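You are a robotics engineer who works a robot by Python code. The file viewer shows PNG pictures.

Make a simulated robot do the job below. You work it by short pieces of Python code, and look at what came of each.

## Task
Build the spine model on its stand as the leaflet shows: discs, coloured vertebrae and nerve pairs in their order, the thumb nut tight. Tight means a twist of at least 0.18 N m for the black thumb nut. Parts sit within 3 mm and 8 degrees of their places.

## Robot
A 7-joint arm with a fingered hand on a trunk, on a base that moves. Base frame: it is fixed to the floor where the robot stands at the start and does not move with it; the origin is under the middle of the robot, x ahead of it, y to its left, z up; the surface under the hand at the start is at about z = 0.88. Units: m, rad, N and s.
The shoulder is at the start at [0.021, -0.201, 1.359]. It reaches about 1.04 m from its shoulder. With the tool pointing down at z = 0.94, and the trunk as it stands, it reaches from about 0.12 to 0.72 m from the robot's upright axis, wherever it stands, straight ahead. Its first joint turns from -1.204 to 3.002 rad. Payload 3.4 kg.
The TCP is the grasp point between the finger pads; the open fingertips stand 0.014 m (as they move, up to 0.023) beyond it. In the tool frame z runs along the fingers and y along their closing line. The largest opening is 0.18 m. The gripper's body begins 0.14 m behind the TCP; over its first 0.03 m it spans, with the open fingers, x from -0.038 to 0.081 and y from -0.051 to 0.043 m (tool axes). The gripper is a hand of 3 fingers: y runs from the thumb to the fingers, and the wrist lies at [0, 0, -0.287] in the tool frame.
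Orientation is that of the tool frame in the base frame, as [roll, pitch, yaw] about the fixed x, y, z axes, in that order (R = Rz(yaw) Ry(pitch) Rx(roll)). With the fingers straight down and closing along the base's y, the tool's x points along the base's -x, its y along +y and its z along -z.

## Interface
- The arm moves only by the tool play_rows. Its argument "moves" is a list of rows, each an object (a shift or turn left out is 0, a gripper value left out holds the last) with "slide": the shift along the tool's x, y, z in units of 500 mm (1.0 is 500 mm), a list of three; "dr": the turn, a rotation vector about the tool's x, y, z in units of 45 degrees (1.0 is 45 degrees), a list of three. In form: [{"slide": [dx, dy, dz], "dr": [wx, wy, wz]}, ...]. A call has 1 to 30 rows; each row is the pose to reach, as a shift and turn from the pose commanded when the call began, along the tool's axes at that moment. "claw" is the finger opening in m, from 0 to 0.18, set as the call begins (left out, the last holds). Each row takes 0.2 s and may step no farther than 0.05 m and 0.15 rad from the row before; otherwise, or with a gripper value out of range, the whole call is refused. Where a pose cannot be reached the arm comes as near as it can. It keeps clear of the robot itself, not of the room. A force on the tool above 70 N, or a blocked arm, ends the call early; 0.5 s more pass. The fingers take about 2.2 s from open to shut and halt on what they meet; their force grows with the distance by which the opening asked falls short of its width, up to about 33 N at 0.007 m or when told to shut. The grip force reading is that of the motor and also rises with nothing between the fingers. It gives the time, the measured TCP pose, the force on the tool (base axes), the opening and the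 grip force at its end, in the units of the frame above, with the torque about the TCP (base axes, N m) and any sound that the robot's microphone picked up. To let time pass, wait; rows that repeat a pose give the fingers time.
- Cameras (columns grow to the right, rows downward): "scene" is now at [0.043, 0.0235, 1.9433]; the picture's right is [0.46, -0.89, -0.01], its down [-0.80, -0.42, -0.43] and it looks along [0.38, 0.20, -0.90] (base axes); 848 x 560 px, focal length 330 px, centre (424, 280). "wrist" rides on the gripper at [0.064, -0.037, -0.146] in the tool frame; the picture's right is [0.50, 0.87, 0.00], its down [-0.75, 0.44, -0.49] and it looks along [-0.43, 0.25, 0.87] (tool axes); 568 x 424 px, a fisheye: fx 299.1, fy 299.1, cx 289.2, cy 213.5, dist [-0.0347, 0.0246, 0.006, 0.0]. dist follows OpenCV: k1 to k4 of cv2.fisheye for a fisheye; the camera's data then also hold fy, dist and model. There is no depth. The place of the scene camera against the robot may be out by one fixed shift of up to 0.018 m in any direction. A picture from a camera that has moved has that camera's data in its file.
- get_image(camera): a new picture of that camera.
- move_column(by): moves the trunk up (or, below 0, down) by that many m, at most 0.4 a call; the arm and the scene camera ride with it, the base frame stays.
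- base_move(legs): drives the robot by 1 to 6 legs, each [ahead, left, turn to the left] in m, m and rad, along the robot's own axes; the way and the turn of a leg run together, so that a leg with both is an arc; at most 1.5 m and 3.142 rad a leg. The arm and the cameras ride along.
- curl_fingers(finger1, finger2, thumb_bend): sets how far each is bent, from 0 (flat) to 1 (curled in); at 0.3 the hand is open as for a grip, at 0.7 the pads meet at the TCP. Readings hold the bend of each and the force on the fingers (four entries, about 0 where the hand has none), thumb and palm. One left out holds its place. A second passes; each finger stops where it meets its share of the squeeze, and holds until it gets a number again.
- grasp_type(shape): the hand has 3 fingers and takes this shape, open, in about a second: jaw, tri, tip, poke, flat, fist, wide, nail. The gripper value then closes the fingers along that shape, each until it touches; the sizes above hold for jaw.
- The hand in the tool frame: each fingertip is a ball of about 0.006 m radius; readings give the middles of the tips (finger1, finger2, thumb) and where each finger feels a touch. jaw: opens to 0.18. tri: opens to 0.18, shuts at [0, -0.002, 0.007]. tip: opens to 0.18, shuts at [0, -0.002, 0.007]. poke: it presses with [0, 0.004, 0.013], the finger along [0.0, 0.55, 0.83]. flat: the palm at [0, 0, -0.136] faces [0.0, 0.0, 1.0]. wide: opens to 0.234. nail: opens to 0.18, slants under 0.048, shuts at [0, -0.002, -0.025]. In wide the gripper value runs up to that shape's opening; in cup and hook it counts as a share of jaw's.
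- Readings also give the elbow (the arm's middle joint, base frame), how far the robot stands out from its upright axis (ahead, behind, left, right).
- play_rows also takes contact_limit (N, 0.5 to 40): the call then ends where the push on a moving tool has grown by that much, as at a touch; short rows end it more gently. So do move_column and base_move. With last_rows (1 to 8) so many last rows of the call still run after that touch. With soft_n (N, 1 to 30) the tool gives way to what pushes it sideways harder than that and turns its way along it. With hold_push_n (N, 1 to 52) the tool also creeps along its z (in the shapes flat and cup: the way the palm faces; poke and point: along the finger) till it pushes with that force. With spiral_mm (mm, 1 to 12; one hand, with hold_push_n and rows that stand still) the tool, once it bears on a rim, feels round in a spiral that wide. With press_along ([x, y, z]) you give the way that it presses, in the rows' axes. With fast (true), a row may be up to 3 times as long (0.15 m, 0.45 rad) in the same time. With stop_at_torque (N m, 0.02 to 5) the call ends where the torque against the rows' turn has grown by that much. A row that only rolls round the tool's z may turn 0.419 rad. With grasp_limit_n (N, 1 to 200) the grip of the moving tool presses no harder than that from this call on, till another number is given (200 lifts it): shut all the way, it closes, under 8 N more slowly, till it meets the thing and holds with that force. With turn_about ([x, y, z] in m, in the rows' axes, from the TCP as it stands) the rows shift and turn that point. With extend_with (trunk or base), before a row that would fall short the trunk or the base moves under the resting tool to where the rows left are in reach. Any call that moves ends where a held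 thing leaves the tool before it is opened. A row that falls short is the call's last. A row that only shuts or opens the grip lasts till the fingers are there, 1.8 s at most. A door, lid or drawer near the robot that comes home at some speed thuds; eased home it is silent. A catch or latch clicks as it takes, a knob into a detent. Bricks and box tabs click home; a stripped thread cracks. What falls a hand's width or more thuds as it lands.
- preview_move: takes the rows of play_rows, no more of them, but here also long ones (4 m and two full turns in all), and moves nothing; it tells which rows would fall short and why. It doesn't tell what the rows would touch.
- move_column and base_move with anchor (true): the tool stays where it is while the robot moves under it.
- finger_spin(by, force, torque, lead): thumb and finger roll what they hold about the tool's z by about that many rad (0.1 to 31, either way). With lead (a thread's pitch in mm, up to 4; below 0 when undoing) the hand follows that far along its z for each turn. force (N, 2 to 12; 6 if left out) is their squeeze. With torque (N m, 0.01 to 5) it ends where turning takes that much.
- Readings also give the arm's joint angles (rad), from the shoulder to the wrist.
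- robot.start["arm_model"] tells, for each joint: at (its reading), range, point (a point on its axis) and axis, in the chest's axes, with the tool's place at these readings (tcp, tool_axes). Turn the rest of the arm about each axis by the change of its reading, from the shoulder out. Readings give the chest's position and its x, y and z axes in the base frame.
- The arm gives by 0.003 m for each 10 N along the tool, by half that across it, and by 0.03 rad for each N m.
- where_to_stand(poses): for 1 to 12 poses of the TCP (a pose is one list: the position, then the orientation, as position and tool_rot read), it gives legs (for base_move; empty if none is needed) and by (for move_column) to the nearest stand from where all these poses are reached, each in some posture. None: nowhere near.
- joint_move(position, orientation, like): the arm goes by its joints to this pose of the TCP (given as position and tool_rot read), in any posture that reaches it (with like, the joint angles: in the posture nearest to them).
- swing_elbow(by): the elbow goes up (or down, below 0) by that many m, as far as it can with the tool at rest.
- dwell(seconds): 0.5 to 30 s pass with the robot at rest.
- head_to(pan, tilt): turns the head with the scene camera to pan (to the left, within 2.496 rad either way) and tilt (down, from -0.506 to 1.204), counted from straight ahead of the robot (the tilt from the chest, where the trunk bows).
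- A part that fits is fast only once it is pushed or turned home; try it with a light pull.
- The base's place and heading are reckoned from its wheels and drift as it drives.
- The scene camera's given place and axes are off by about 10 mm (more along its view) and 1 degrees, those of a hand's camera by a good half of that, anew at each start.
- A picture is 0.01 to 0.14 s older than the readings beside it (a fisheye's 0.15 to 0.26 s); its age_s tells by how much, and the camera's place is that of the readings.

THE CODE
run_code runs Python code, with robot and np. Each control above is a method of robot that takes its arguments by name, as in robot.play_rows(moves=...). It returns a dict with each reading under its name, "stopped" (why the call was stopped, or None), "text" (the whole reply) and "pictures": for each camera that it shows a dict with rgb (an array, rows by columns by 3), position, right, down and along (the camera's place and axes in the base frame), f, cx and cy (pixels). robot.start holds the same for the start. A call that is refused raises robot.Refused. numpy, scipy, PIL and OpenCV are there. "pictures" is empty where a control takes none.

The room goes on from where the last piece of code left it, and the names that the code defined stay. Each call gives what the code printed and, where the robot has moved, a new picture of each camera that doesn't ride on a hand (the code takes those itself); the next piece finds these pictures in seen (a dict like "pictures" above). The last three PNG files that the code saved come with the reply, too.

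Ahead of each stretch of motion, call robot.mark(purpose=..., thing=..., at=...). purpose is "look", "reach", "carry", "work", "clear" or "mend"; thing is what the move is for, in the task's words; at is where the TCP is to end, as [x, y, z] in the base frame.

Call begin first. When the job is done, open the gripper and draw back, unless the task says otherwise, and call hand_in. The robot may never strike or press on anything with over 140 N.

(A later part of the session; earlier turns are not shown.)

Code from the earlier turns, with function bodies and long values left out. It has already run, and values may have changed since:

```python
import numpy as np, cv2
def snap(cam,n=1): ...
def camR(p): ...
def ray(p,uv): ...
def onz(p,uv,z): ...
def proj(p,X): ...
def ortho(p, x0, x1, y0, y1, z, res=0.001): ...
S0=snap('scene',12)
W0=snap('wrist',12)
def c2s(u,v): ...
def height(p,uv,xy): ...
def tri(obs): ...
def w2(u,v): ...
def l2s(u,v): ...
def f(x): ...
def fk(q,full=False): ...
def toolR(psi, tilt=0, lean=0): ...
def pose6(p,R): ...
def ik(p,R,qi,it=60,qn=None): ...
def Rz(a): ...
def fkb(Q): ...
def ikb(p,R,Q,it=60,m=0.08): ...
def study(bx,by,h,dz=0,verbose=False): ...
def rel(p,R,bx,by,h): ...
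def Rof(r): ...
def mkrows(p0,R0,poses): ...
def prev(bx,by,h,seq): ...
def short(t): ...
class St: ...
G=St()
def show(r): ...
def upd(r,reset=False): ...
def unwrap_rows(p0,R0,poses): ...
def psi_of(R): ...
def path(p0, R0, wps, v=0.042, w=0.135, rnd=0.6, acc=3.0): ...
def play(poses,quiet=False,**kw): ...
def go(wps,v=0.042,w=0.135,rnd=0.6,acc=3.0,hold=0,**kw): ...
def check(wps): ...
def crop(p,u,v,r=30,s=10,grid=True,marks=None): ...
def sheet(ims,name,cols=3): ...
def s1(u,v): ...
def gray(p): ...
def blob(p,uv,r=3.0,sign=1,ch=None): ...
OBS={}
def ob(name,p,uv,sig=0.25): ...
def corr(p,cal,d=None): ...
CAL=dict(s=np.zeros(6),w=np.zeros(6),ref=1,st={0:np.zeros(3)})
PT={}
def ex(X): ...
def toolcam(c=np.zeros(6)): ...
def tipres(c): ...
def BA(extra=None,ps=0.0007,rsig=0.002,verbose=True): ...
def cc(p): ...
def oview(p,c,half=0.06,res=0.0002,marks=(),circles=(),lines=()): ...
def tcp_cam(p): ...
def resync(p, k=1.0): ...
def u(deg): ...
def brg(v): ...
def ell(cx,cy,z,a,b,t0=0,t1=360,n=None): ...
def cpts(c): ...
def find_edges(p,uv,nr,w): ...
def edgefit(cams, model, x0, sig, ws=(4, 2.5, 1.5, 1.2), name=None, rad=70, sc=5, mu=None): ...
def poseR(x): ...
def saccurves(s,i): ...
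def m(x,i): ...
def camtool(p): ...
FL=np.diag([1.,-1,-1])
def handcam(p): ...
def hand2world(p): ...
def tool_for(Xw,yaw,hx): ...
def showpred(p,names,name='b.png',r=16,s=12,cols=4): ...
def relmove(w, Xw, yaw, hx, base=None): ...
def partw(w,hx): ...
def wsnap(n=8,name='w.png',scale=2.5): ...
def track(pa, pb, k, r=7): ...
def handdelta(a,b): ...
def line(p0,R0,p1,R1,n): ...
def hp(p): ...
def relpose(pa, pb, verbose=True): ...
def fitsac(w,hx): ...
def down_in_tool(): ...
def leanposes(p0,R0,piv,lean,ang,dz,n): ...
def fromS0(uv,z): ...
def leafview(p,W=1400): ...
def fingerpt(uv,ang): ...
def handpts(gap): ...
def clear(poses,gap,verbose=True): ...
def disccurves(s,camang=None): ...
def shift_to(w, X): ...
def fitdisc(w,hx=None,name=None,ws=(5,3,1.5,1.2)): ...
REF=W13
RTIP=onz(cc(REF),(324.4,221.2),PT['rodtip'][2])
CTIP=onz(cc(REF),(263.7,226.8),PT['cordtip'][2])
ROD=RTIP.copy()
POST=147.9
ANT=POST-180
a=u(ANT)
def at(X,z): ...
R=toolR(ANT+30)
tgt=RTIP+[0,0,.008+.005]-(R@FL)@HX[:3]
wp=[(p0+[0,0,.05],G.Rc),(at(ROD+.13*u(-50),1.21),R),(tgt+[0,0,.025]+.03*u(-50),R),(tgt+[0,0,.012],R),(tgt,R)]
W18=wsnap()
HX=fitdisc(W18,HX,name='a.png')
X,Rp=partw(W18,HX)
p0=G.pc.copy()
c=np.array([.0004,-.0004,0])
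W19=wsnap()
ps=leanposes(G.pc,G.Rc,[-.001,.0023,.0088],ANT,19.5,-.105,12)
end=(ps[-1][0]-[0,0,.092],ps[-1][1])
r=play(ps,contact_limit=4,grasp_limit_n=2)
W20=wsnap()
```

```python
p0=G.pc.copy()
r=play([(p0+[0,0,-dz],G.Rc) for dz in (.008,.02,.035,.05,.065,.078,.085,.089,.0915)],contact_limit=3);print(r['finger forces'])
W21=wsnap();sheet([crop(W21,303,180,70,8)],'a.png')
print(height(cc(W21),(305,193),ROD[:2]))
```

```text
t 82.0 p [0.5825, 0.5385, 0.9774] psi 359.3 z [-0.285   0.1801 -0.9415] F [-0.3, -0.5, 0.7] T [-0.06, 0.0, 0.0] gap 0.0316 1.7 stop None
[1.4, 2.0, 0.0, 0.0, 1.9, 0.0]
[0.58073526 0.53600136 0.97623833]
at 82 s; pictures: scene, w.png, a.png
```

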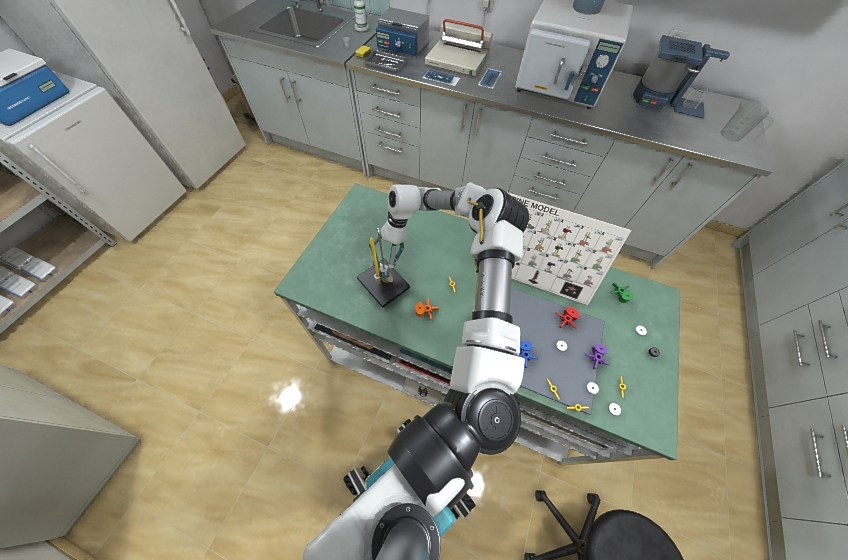

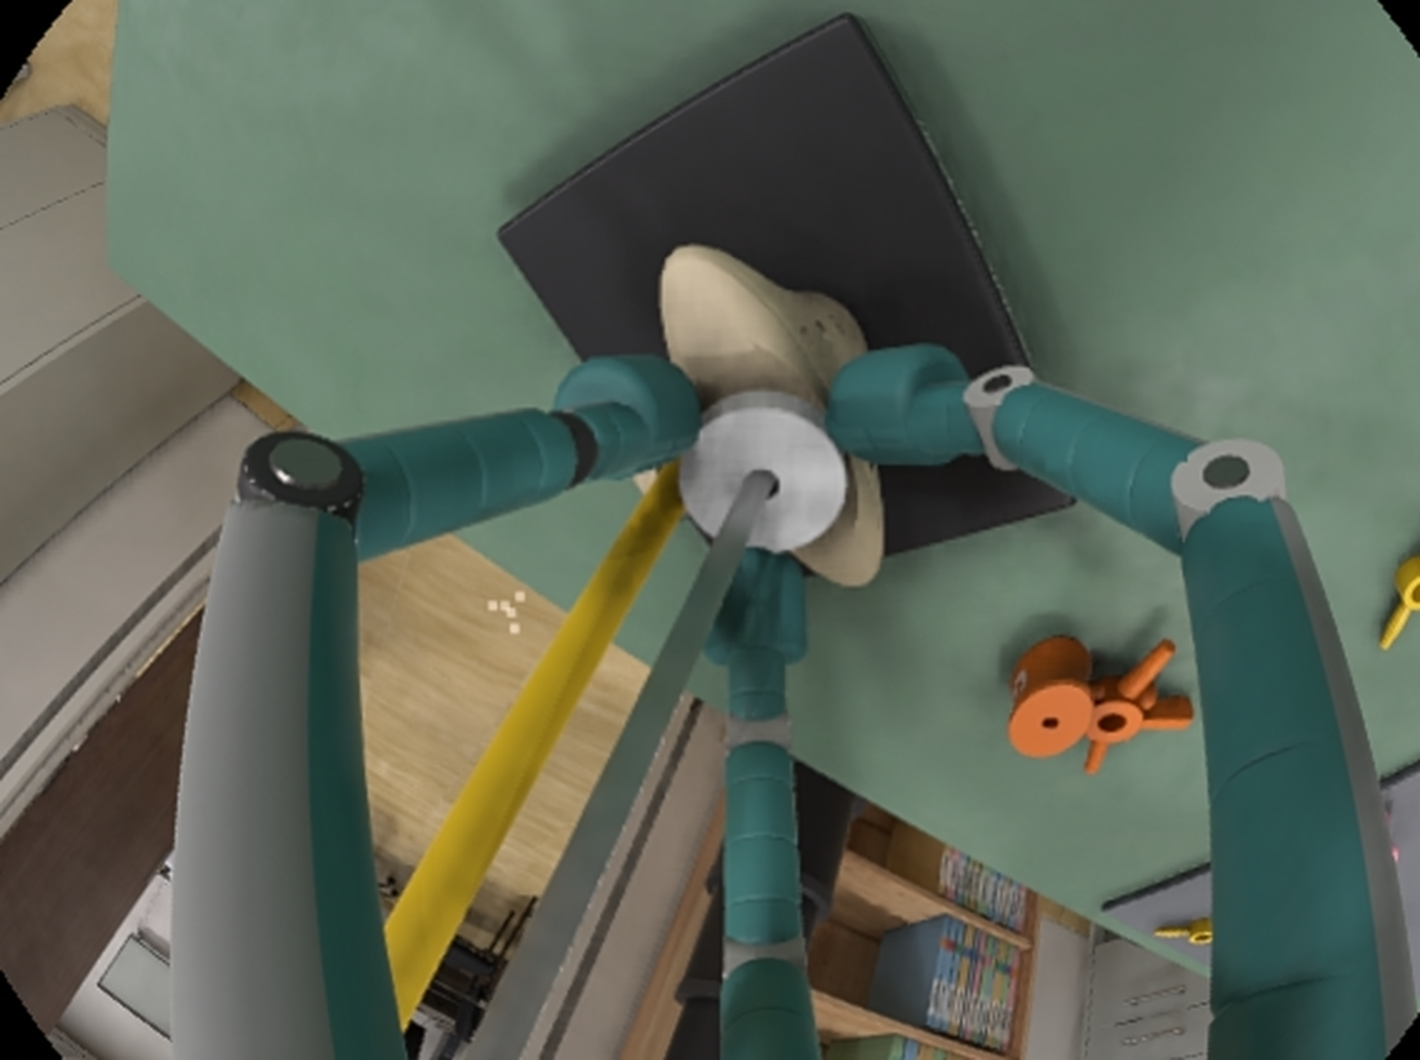

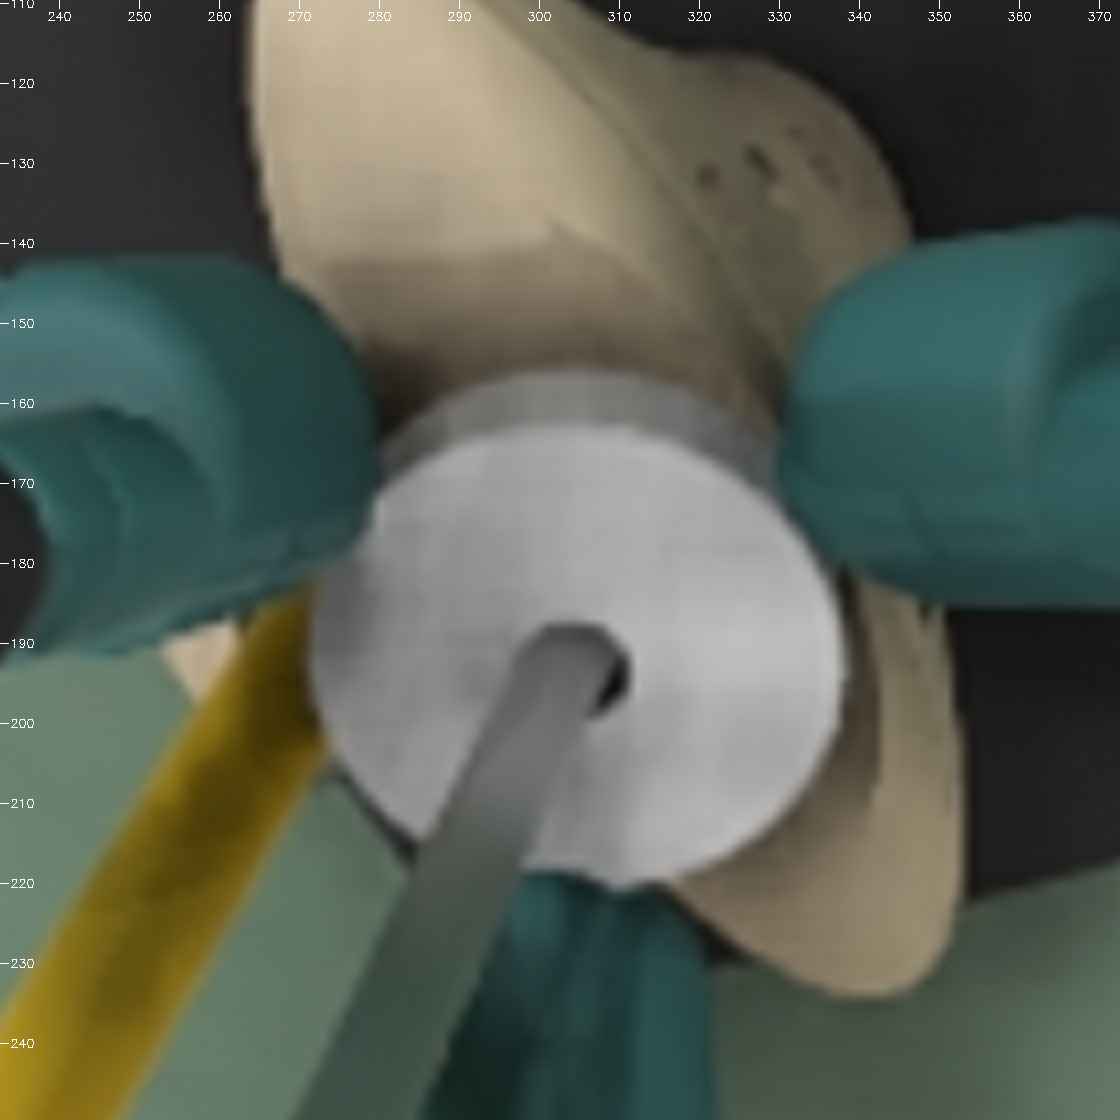

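```python
ob('rodtip',W19,(306.9,211.9),.25);ob('cordtip',W19,(259.3,217.5),.25)
relpose(REF,W19);print(onz(cc(W19),(306.9,211.9),RTIP[2])-RTIP,onz(cc(W19),(259.3,217.5),CTIP[2])-CTIP)
rR=onz(cc(S0),c2s(841,543),.910);print(rR,brg(rR-PT['red']))
Xr=PT['red'];pb=brg(rR-Xr);Rg=toolR(pb+210)
p0,R0=G.pc.copy(),G.Rc.copy()
wp=[(p0+[0,0,.012]+.012*a,R0),(p0+[0,0,.035]+.1*a,R0),(np.array([.65,.25,1.04]),toolR(360)),(at(Xr+[-.005,.05,0],1.02),Rg),(at(Xr,.985),Rg)]
ps=path(p0,R0,wp,rnd=.5);clear(ps,.075);print(check(wp),len(ps))
robot.mark(purpose='clear',thing='disc 1',at=[float(v) for v in wp[1][0]])
play([(p0,R0)],claw=0.072)
robot.mark(purpose='reach',thing='red vertebra',at=[float(Xr[0]),float(Xr[1]),.915])
play(ps+[ps[-1]]*2)
W22=wsnap()
sheet([leafview(W22,1600)[700:,600:]],'a.png')
```

```text
relpose n 22 32 med 0.37 0.12 d [-2.2 -0.9 -0.8  2.  -1.1  0.4] sd [0.29 0.19 0.18 0.14 0.25 0.2 ]
[ 4.38352650e-04 -4.78395541e-05  0.00000000e+00] [-0.00024913 -0.00012089  0.        ]
[ 0.62402203 -0.12257109  0.91      ] 151.45268116515552
clear {'rod': 0.012, 'cord': 0.028, 'leaf': 0.066, 'table': 0.072}
every row is in reach 20
t 83.4 p [0.5825, 0.5383, 0.9772] psi 359.3 z [-0.285   0.1801 -0.9415] F [0.2, 0.7, -0.7] T [-0.02, -0.02, 0.05] gap 0.0711 0.1 stop None
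t 88.8 p [0.6482, -0.1353, 0.9839] psi 1.0 z [-0.e+00  4.e-04 -1.e+00] F [-0.4, 1.2, -0.3] T [0.0, -0.01, 0.0] gap 0.0715 0.0 stop None
at 89 s; pictures: scene, w.png, a.png
```

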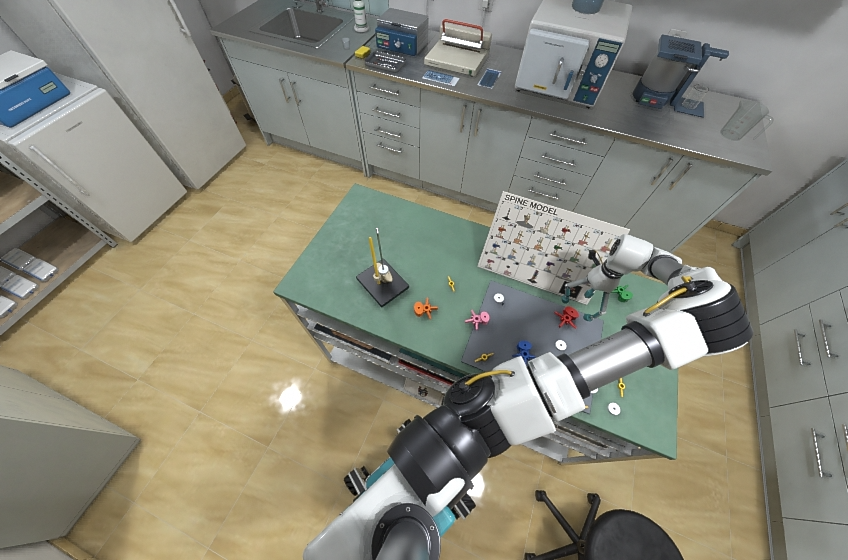

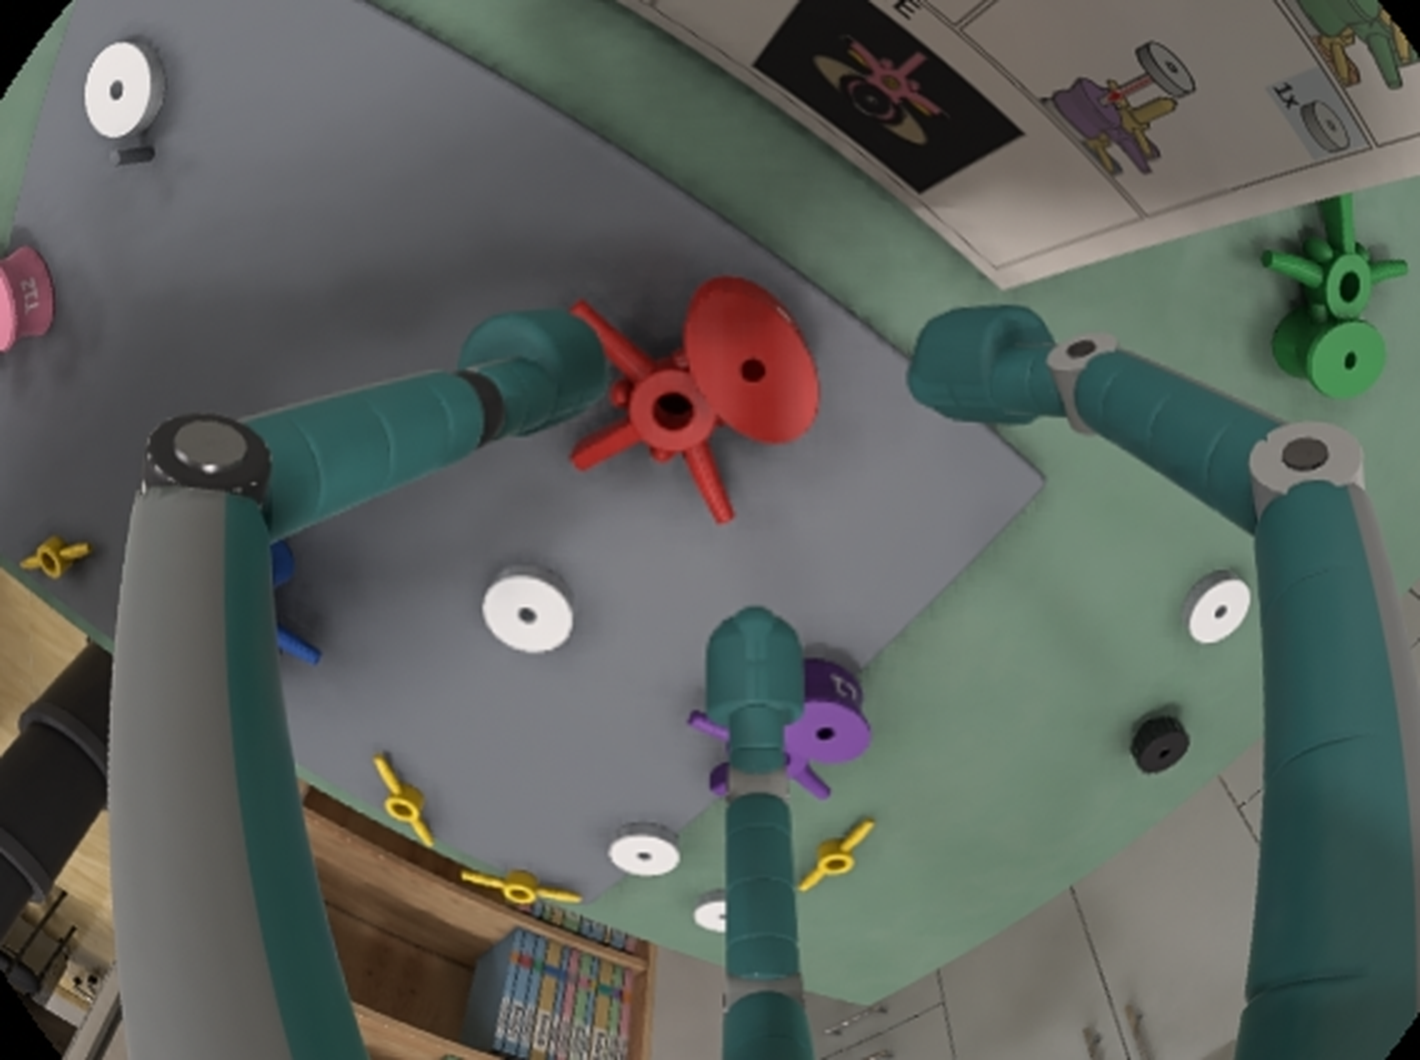

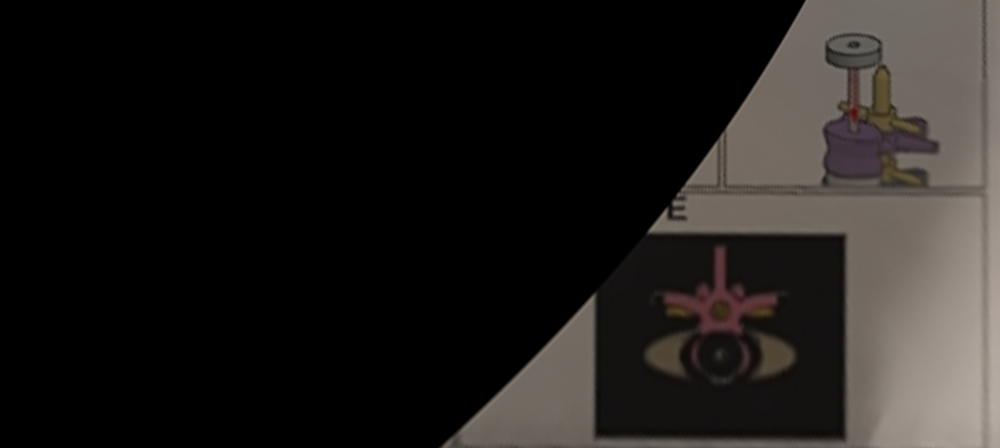

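```python
lv=leafview(W22,3600)[1600:,2550:3600];lv=np.clip(255*(lv/150.)**.8,0,255).astype(np.uint8);sheet([lv],'b.png')
for k,uv,r_,s_ in [('red',(753,371),8,.15),('d2',(117,90),5,.2),('d3',(527,615),5,.2),('d4',(644,856),3.5,.25),('d6',(1220,612),4,.2),('purp',(825,733),5,.2),('green',(1350,360),5,.2)]: ob(k,W22,blob(W22,w2(*uv),r_),s_)
ob('n3',W22,w2(402,808),.5);ob('n4',W22,w2(519,893),.5);ob('n5',W22,w2(837,863),.5);ob('n2',W22,w2(52,561),.5)
ob('nut',W22,w2(1164,753),.5);ob('nut',W0,w2(620,475),.4);ob('nut',S0,c2s(1165,730),.4)
for k in('rodtip','cordtip'): OBS[k]=[o for o in OBS[k] if o[0] is not W19]
old=cc(REF)['position'].copy()
sd=BA(ex,ps=0.001,rsig=0.003,verbose=False);print(CAL['w'].round(4),cc(REF)['position']-old)
for k in ['red','d2','d3','d4','d5','d6','n2','n3','n4','n5','purp','green','blue','pink','nut','rodtip']: print(k,PT[k].round(4),(sd[k]*1000).round(1))
def vertcurves(s,camang=None):
    a,b,rh,zr,ro,ri,zb,dr=s
    cs=[ell(0,0,0,b,a,25,335,90),ell(0,0,0,rh,rh,0,360,24),ell(dr,0,zr,ro,ro,-125,125,44),ell(dr,0,zr,ri,ri,0,360,36)]
    if camang is not None: cs+=[ell(dr,0,zb,ri,ri,camang+150,camang+210,8)]
    return cs
ca=brg(cc(W22)['position']-PT['red']-.028*u(pb))-pb
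x,sdv,info=edgefit([cc(W22)],lambda x,i:(Rz(x[3]),x[:3],vertcurves(x[4:],ca)),np.r_[PT['red'],np.radians(pb),.026,.018,.0035,-.005,.0135,.006,-.018,.028],[.002,.002,.0002,.05,.003,.003,.0005,.002,.001,.001,.004,.0001],name='a.png',rad=65,sc=9)
print(x.round(4),np.degrees(x[3]),sdv.round(4),info)
```

```text
[ 0.0003 -0.0034  0.0054 -0.0065  0.0037  0.0134] [ 6.71906513e-05 -5.18991406e-05  8.87297323e-06]
red [ 0.6487 -0.1364  0.9155] [0.8 0.8 1. ]
d2 [0.635  0.1174 0.8982] [0.6 0.6 0.8]
d3 [ 0.5211 -0.1156  0.8979] [0.8 0.8 0.9]
d4 [ 0.4092 -0.2221  0.8976] [1. 1. 1.]
d5 [ 0.367  -0.2945  0.8906] [1.1 1.2 1.3]
d6 [ 0.6673 -0.3806  0.8901] [1.1 1.3 1.1]
n2 [0.4029 0.1228 0.8995] [0.6 0.7 0.9]
n3 [ 0.3689 -0.1025  0.898 ] [0.9 0.9 1. ]
n4 [ 0.3348 -0.1808  0.8986] [1.  1.  1.1]
n5 [ 0.4453 -0.3166  0.8908] [1.1 1.2 1.2]
purp [ 0.5415 -0.2362  0.915 ] [0.9 1.  0.9]
green [ 0.7837 -0.3271  0.9074] [1.2 1.2 1.2]
blue [0.4765 0.0042 0.9155] [0.7 0.8 0.9]
pink [0.537  0.1521 0.9153] [0.5 0.5 0.7]
nut [ 0.5948 -0.4181  0.8984] [1.2 1.4 1.3]
rodtip [0.5807 0.537  1.1916] [0.5 0.5 0.6]
[ 0.6487 -0.1363  0.9155  2.6659  0.025   0.0164  0.0035 -0.006   0.0131
  0.0062 -0.0204  0.028 ] 152.74253573089015 [0.0001 0.0001 0.0002 0.0044 0.0001 0.0001 0.0001 0.0004 0.0001 0.
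 0.0005 0.0001] [(np.float64(0.89), 0.2)]
at 89 s; pictures: b.png, a.png
```

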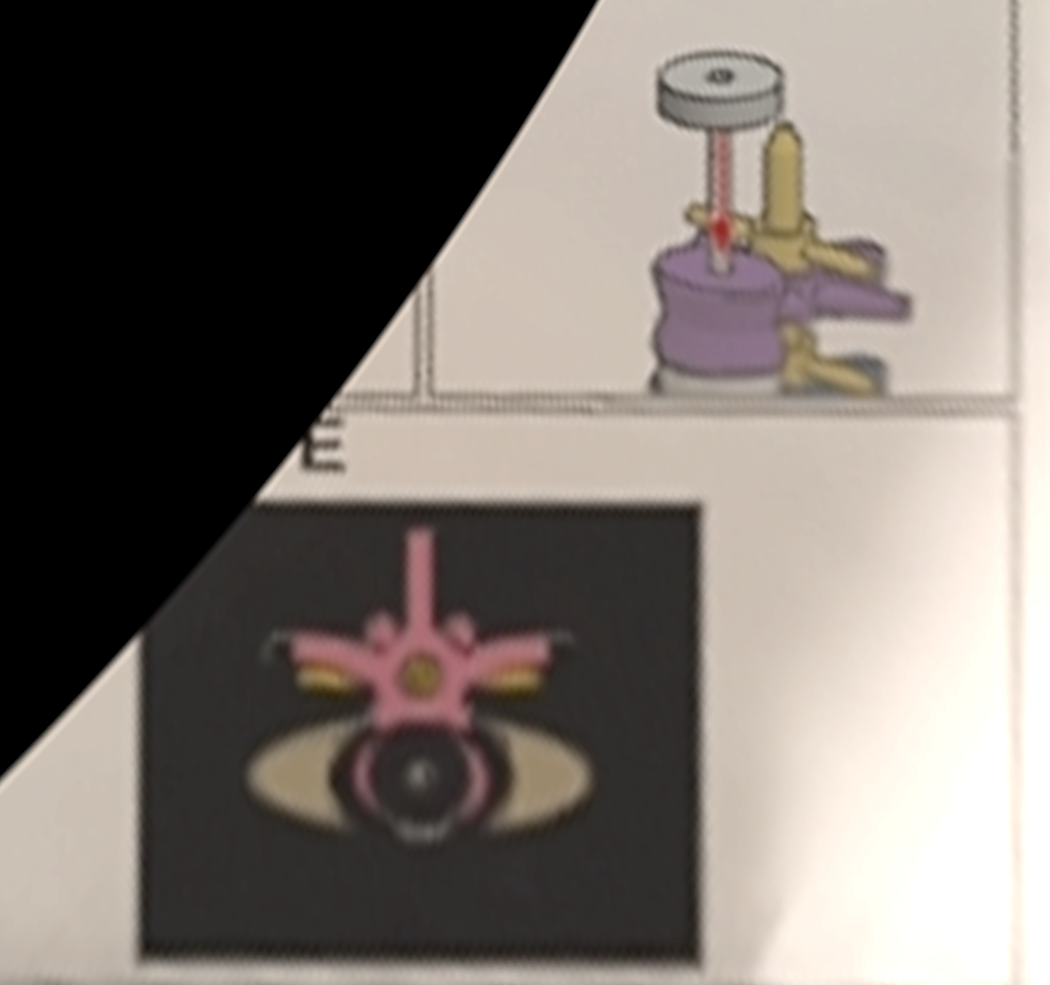

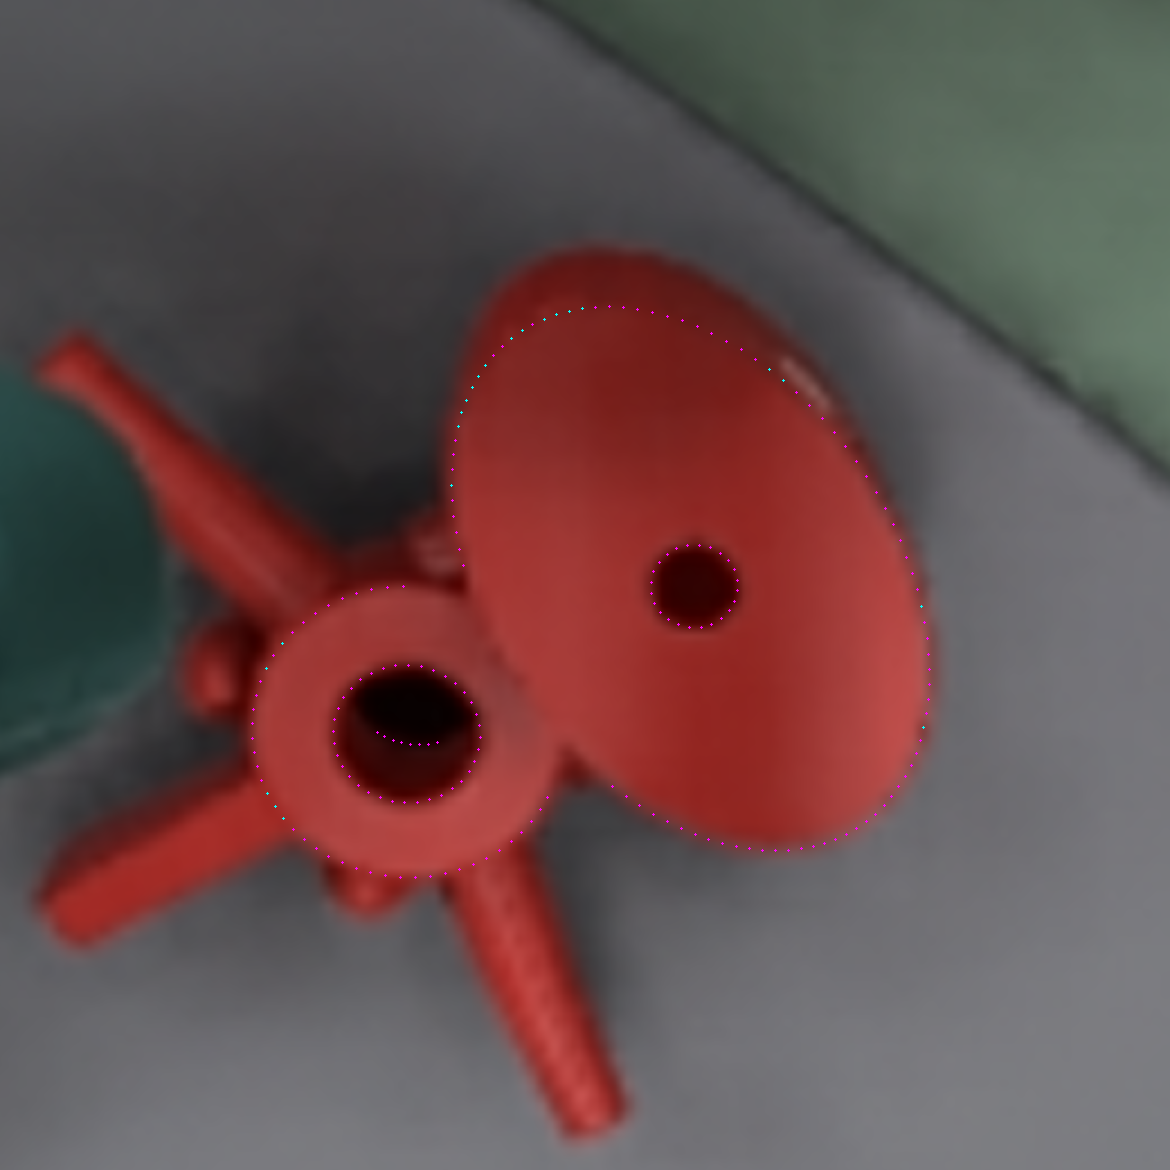

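```python
VS={'red':x[4:]};VX=x
def grasp_vert(w,X,yaw,psi_off=210,s=.003,depth=.010,gap=.064,force=5):
    g=shift_to(w,X+s*u(yaw)+[0,0,-depth+.007]);R=toolR(yaw+psi_off)
    R=R@(hand2world(w)[0]@FL).T@w['cmd'][1]
    ps=path(G.pc,G.Rc,[(g+[0,0,.025],R),(g,R)],v=.025,rnd=.3,acc=2.5)
    play(ps+[ps[-1]],claw=gap)
    r=play([(G.pc,G.Rc)]*2,claw=0.0,grasp_limit_n=force);print(r['finger forces'],r['fingertips'],r.get('touch'))
    return r
def fitvert(w,hx,S,name='a.png',ws=(5,3,1.5,1.2),camang=None):
    def m(x,i):
        ca=brg(poseR(x).T@(handcam(w)['position']-x[:3])-[.028,0,0]);return poseR(x),x[:3],vertcurves(S,ca)
    x,sdv,info=edgefit([handcam(w)],m,hx,[.003]*3+[.06]*3,ws=ws,name=name,rad=65,sc=7)
    print('vert',(x[:3]*1000).round(1),np.degrees(x[3:]).round(1),np.degrees(sdv[3:]).round(1),info);return x
r=grasp_vert(W22,VX[:3],np.degrees(VX[3]))
W23=wsnap();HX=fitvert(W23,np.r_[.003*u(-30)[:2],.003,0,0,np.radians(150)],VS['red'])
```

```text
t 90.3 p [0.6466, -0.1339, 0.9115] psi 2.8 z [-8.0e-04 -4.6e-03 -1.0e+00] F [-0.2, -0.2, -0.4] T [0.01, -0.01, 0.03] gap 0.0645 0.1 stop None
t 92.3 p [0.6463, -0.134, 0.9114] psi 2.8 z [ 0.0012 -0.0045 -1.    ] F [-0.8, -0.6, 0.0] T [0.02, -0.01, 0.01] gap 0.037 3.4 stop None
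[3.8, 2.4, 0.0, 0.0, 2.7, 0.0] [[0.0216, 0.0126, 0.0071], [-0.0209, 0.0127, 0.0068], [0.0002, -0.0227, 0.007]] [[0.0183, 0.011, 0.0073], [-0.016, 0.0115, 0.0078], [0.003, -0.0191, 0.0067]]
vert [ 3.3 -3.3  3.6] [ 1.300e+00 -1.000e-01  1.485e+02] [0.2 0.2 0.1] [(np.float64(0.91), 0.21)]
at 92 s; pictures: scene, w.png, a.png
```

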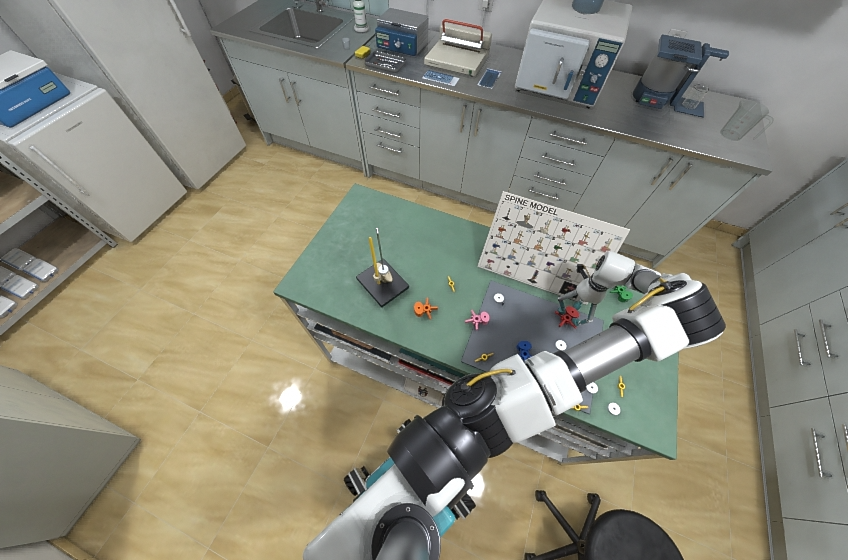

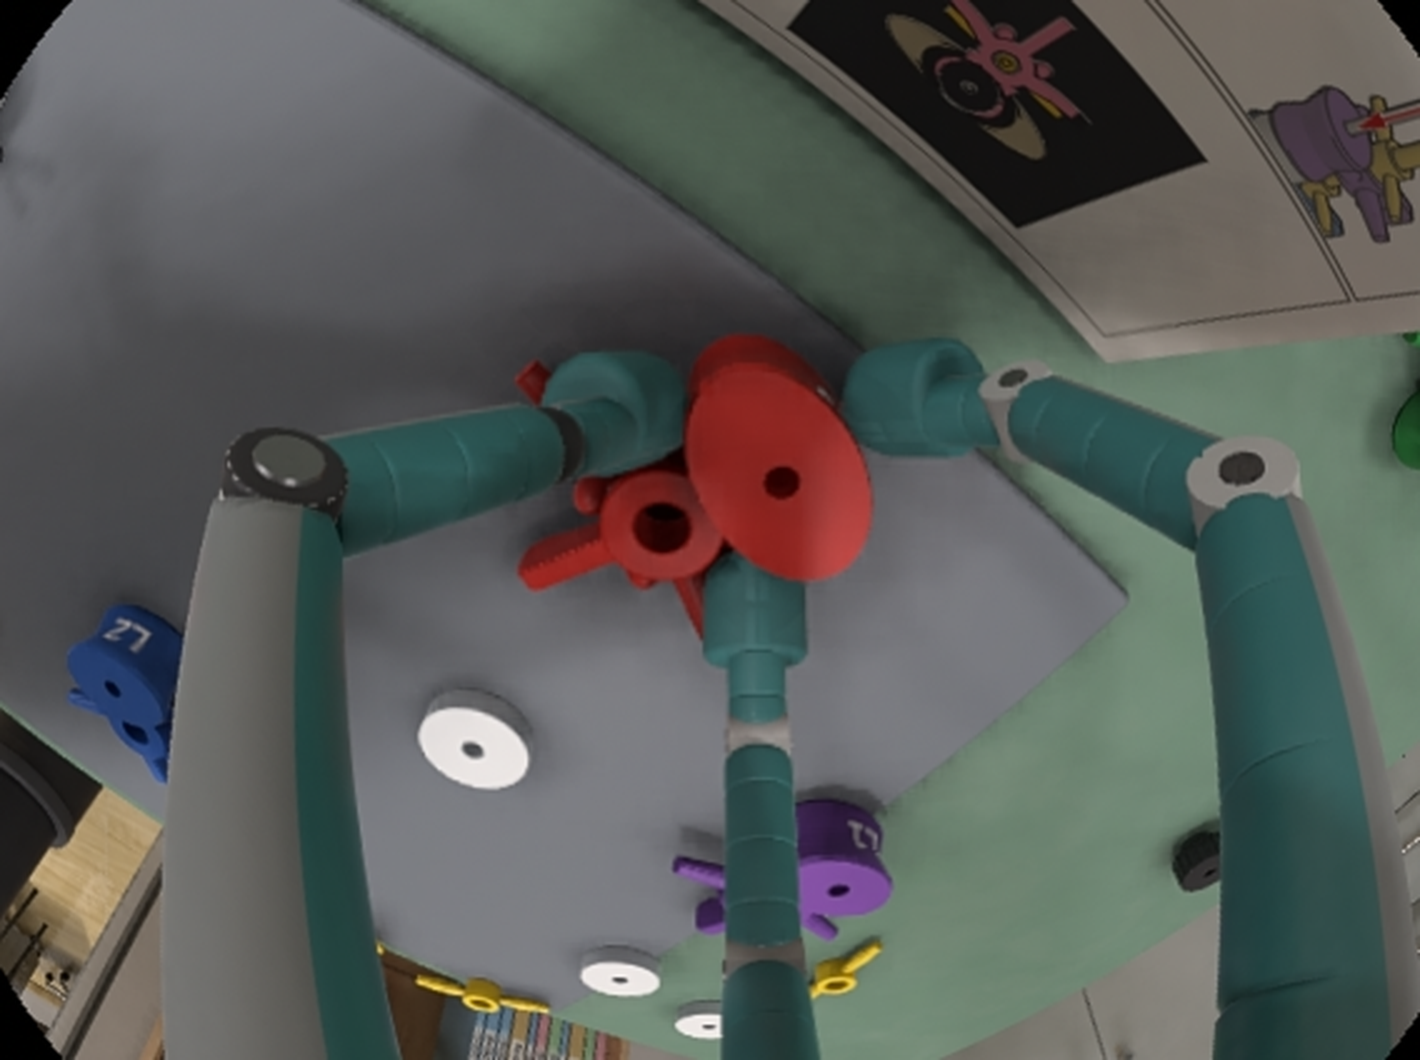

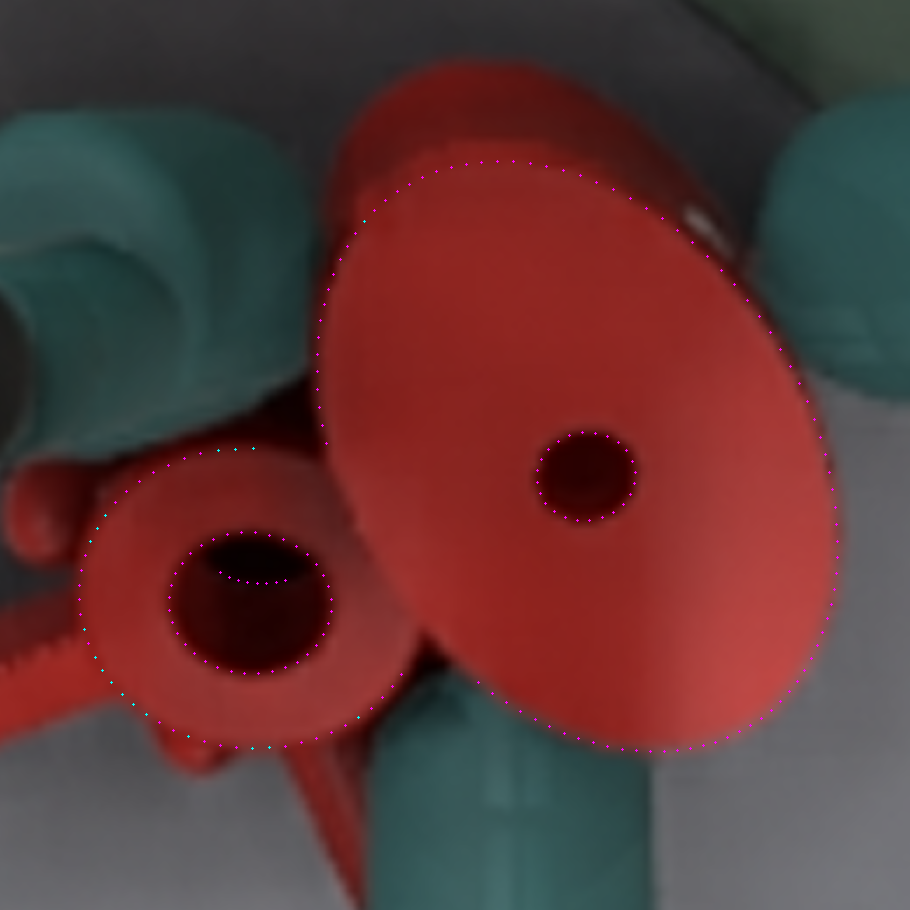

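```python
lv=leafview(W23,4200)[2300:,3100:4000];lv=np.clip(255*(lv/130.)**.7,0,255).astype(np.uint8);sheet([cv2.resize(lv,None,fx=1.6,fy=1.6,interpolation=cv2.INTER_CUBIC)],'c.png')
HV=0.0255
def carry(tgt,R,gap,first=.05,via=None,appr=-60,hold=3):
    p0=G.pc.copy();mid=at(ROD+.15*u(appr),tgt[2]+.01)
    wp=[(p0+[0,0,first],G.Rc)]+(via or [])+[(mid,R),(tgt+[0,0,.025]+.03*u(appr),R),(tgt+[0,0,.012],R),(tgt,R)]
    ps=path(p0,G.Rc,wp,rnd=.4);c=clear(ps,gap);t=check(wp);print(t,len(ps))
    assert c>0.004 and t.startswith('every')
    return play(ps+[ps[-1]]*hold)
def report(w,hx,h,T=None):
    T=RTIP if T is None else T
    X,Rp=partw(w,hx);e=X-h*Rp[:,2]-T;print('offset',(e*1000).round(2),'axis',Rp[:,2].round(3),'yaw %.1f'%brg(Rp[:,0]),'hand-cmd',((hand2world(w)[1]-w['cmd'][0])*1000).round(1));return e
RTIP=onz(cc(W19),(306.9,211.9),RTIP[2])*.5+RTIP*.5
tgt,R=tool_for(RTIP+[0,0,HV+.006],POST,HX)
robot.mark(purpose='carry',thing='red vertebra',at=[float(v) for v in tgt])
carry(tgt,R,.037,appr=-85)
W24=wsnap();HX=fitvert(W24,HX,VS['red']);relpose(W18,W24);e=report(W24,HX,HV)
showpred(W24,['pB','pC','pD'])
```

```text
clear {'rod': 0.023, 'cord': 0.04, 'leaf': 0.048, 'table': 0.027}
every row is in reach 22
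t 98.4 p [0.5763, 0.5402, 1.219] psi 359.3 z [-0.0062 -0.0195 -0.9998] F [-0.4, 0.0, 0.1] T [0.01, 0.0, 0.02] gap 0.0356 5.5 stop None
vert [ 4.1 -3.7  2.9] [  1.2   1.3 149.2] [0.3 0.2 0.1] [(np.float64(0.77), 0.23)]
relpose n 26 34 med 0.23 0.2 d [-0.9 -0.8  0.8 -0.6  1.1  0.9] sd [0.3  0.23 0.2  0.17 0.25 0.19]
offset [-1.26 -0.92  6.37] axis [0.028 0.001 1.   ] yaw 148.4 hand-cmd [-1.4 -0.5  1. ]
pB [346.3 126. ]; pC [298.4  36.5]; pD [223.7  79. ];
at 98 s; pictures: scene, w.png, a.png, b.png
```

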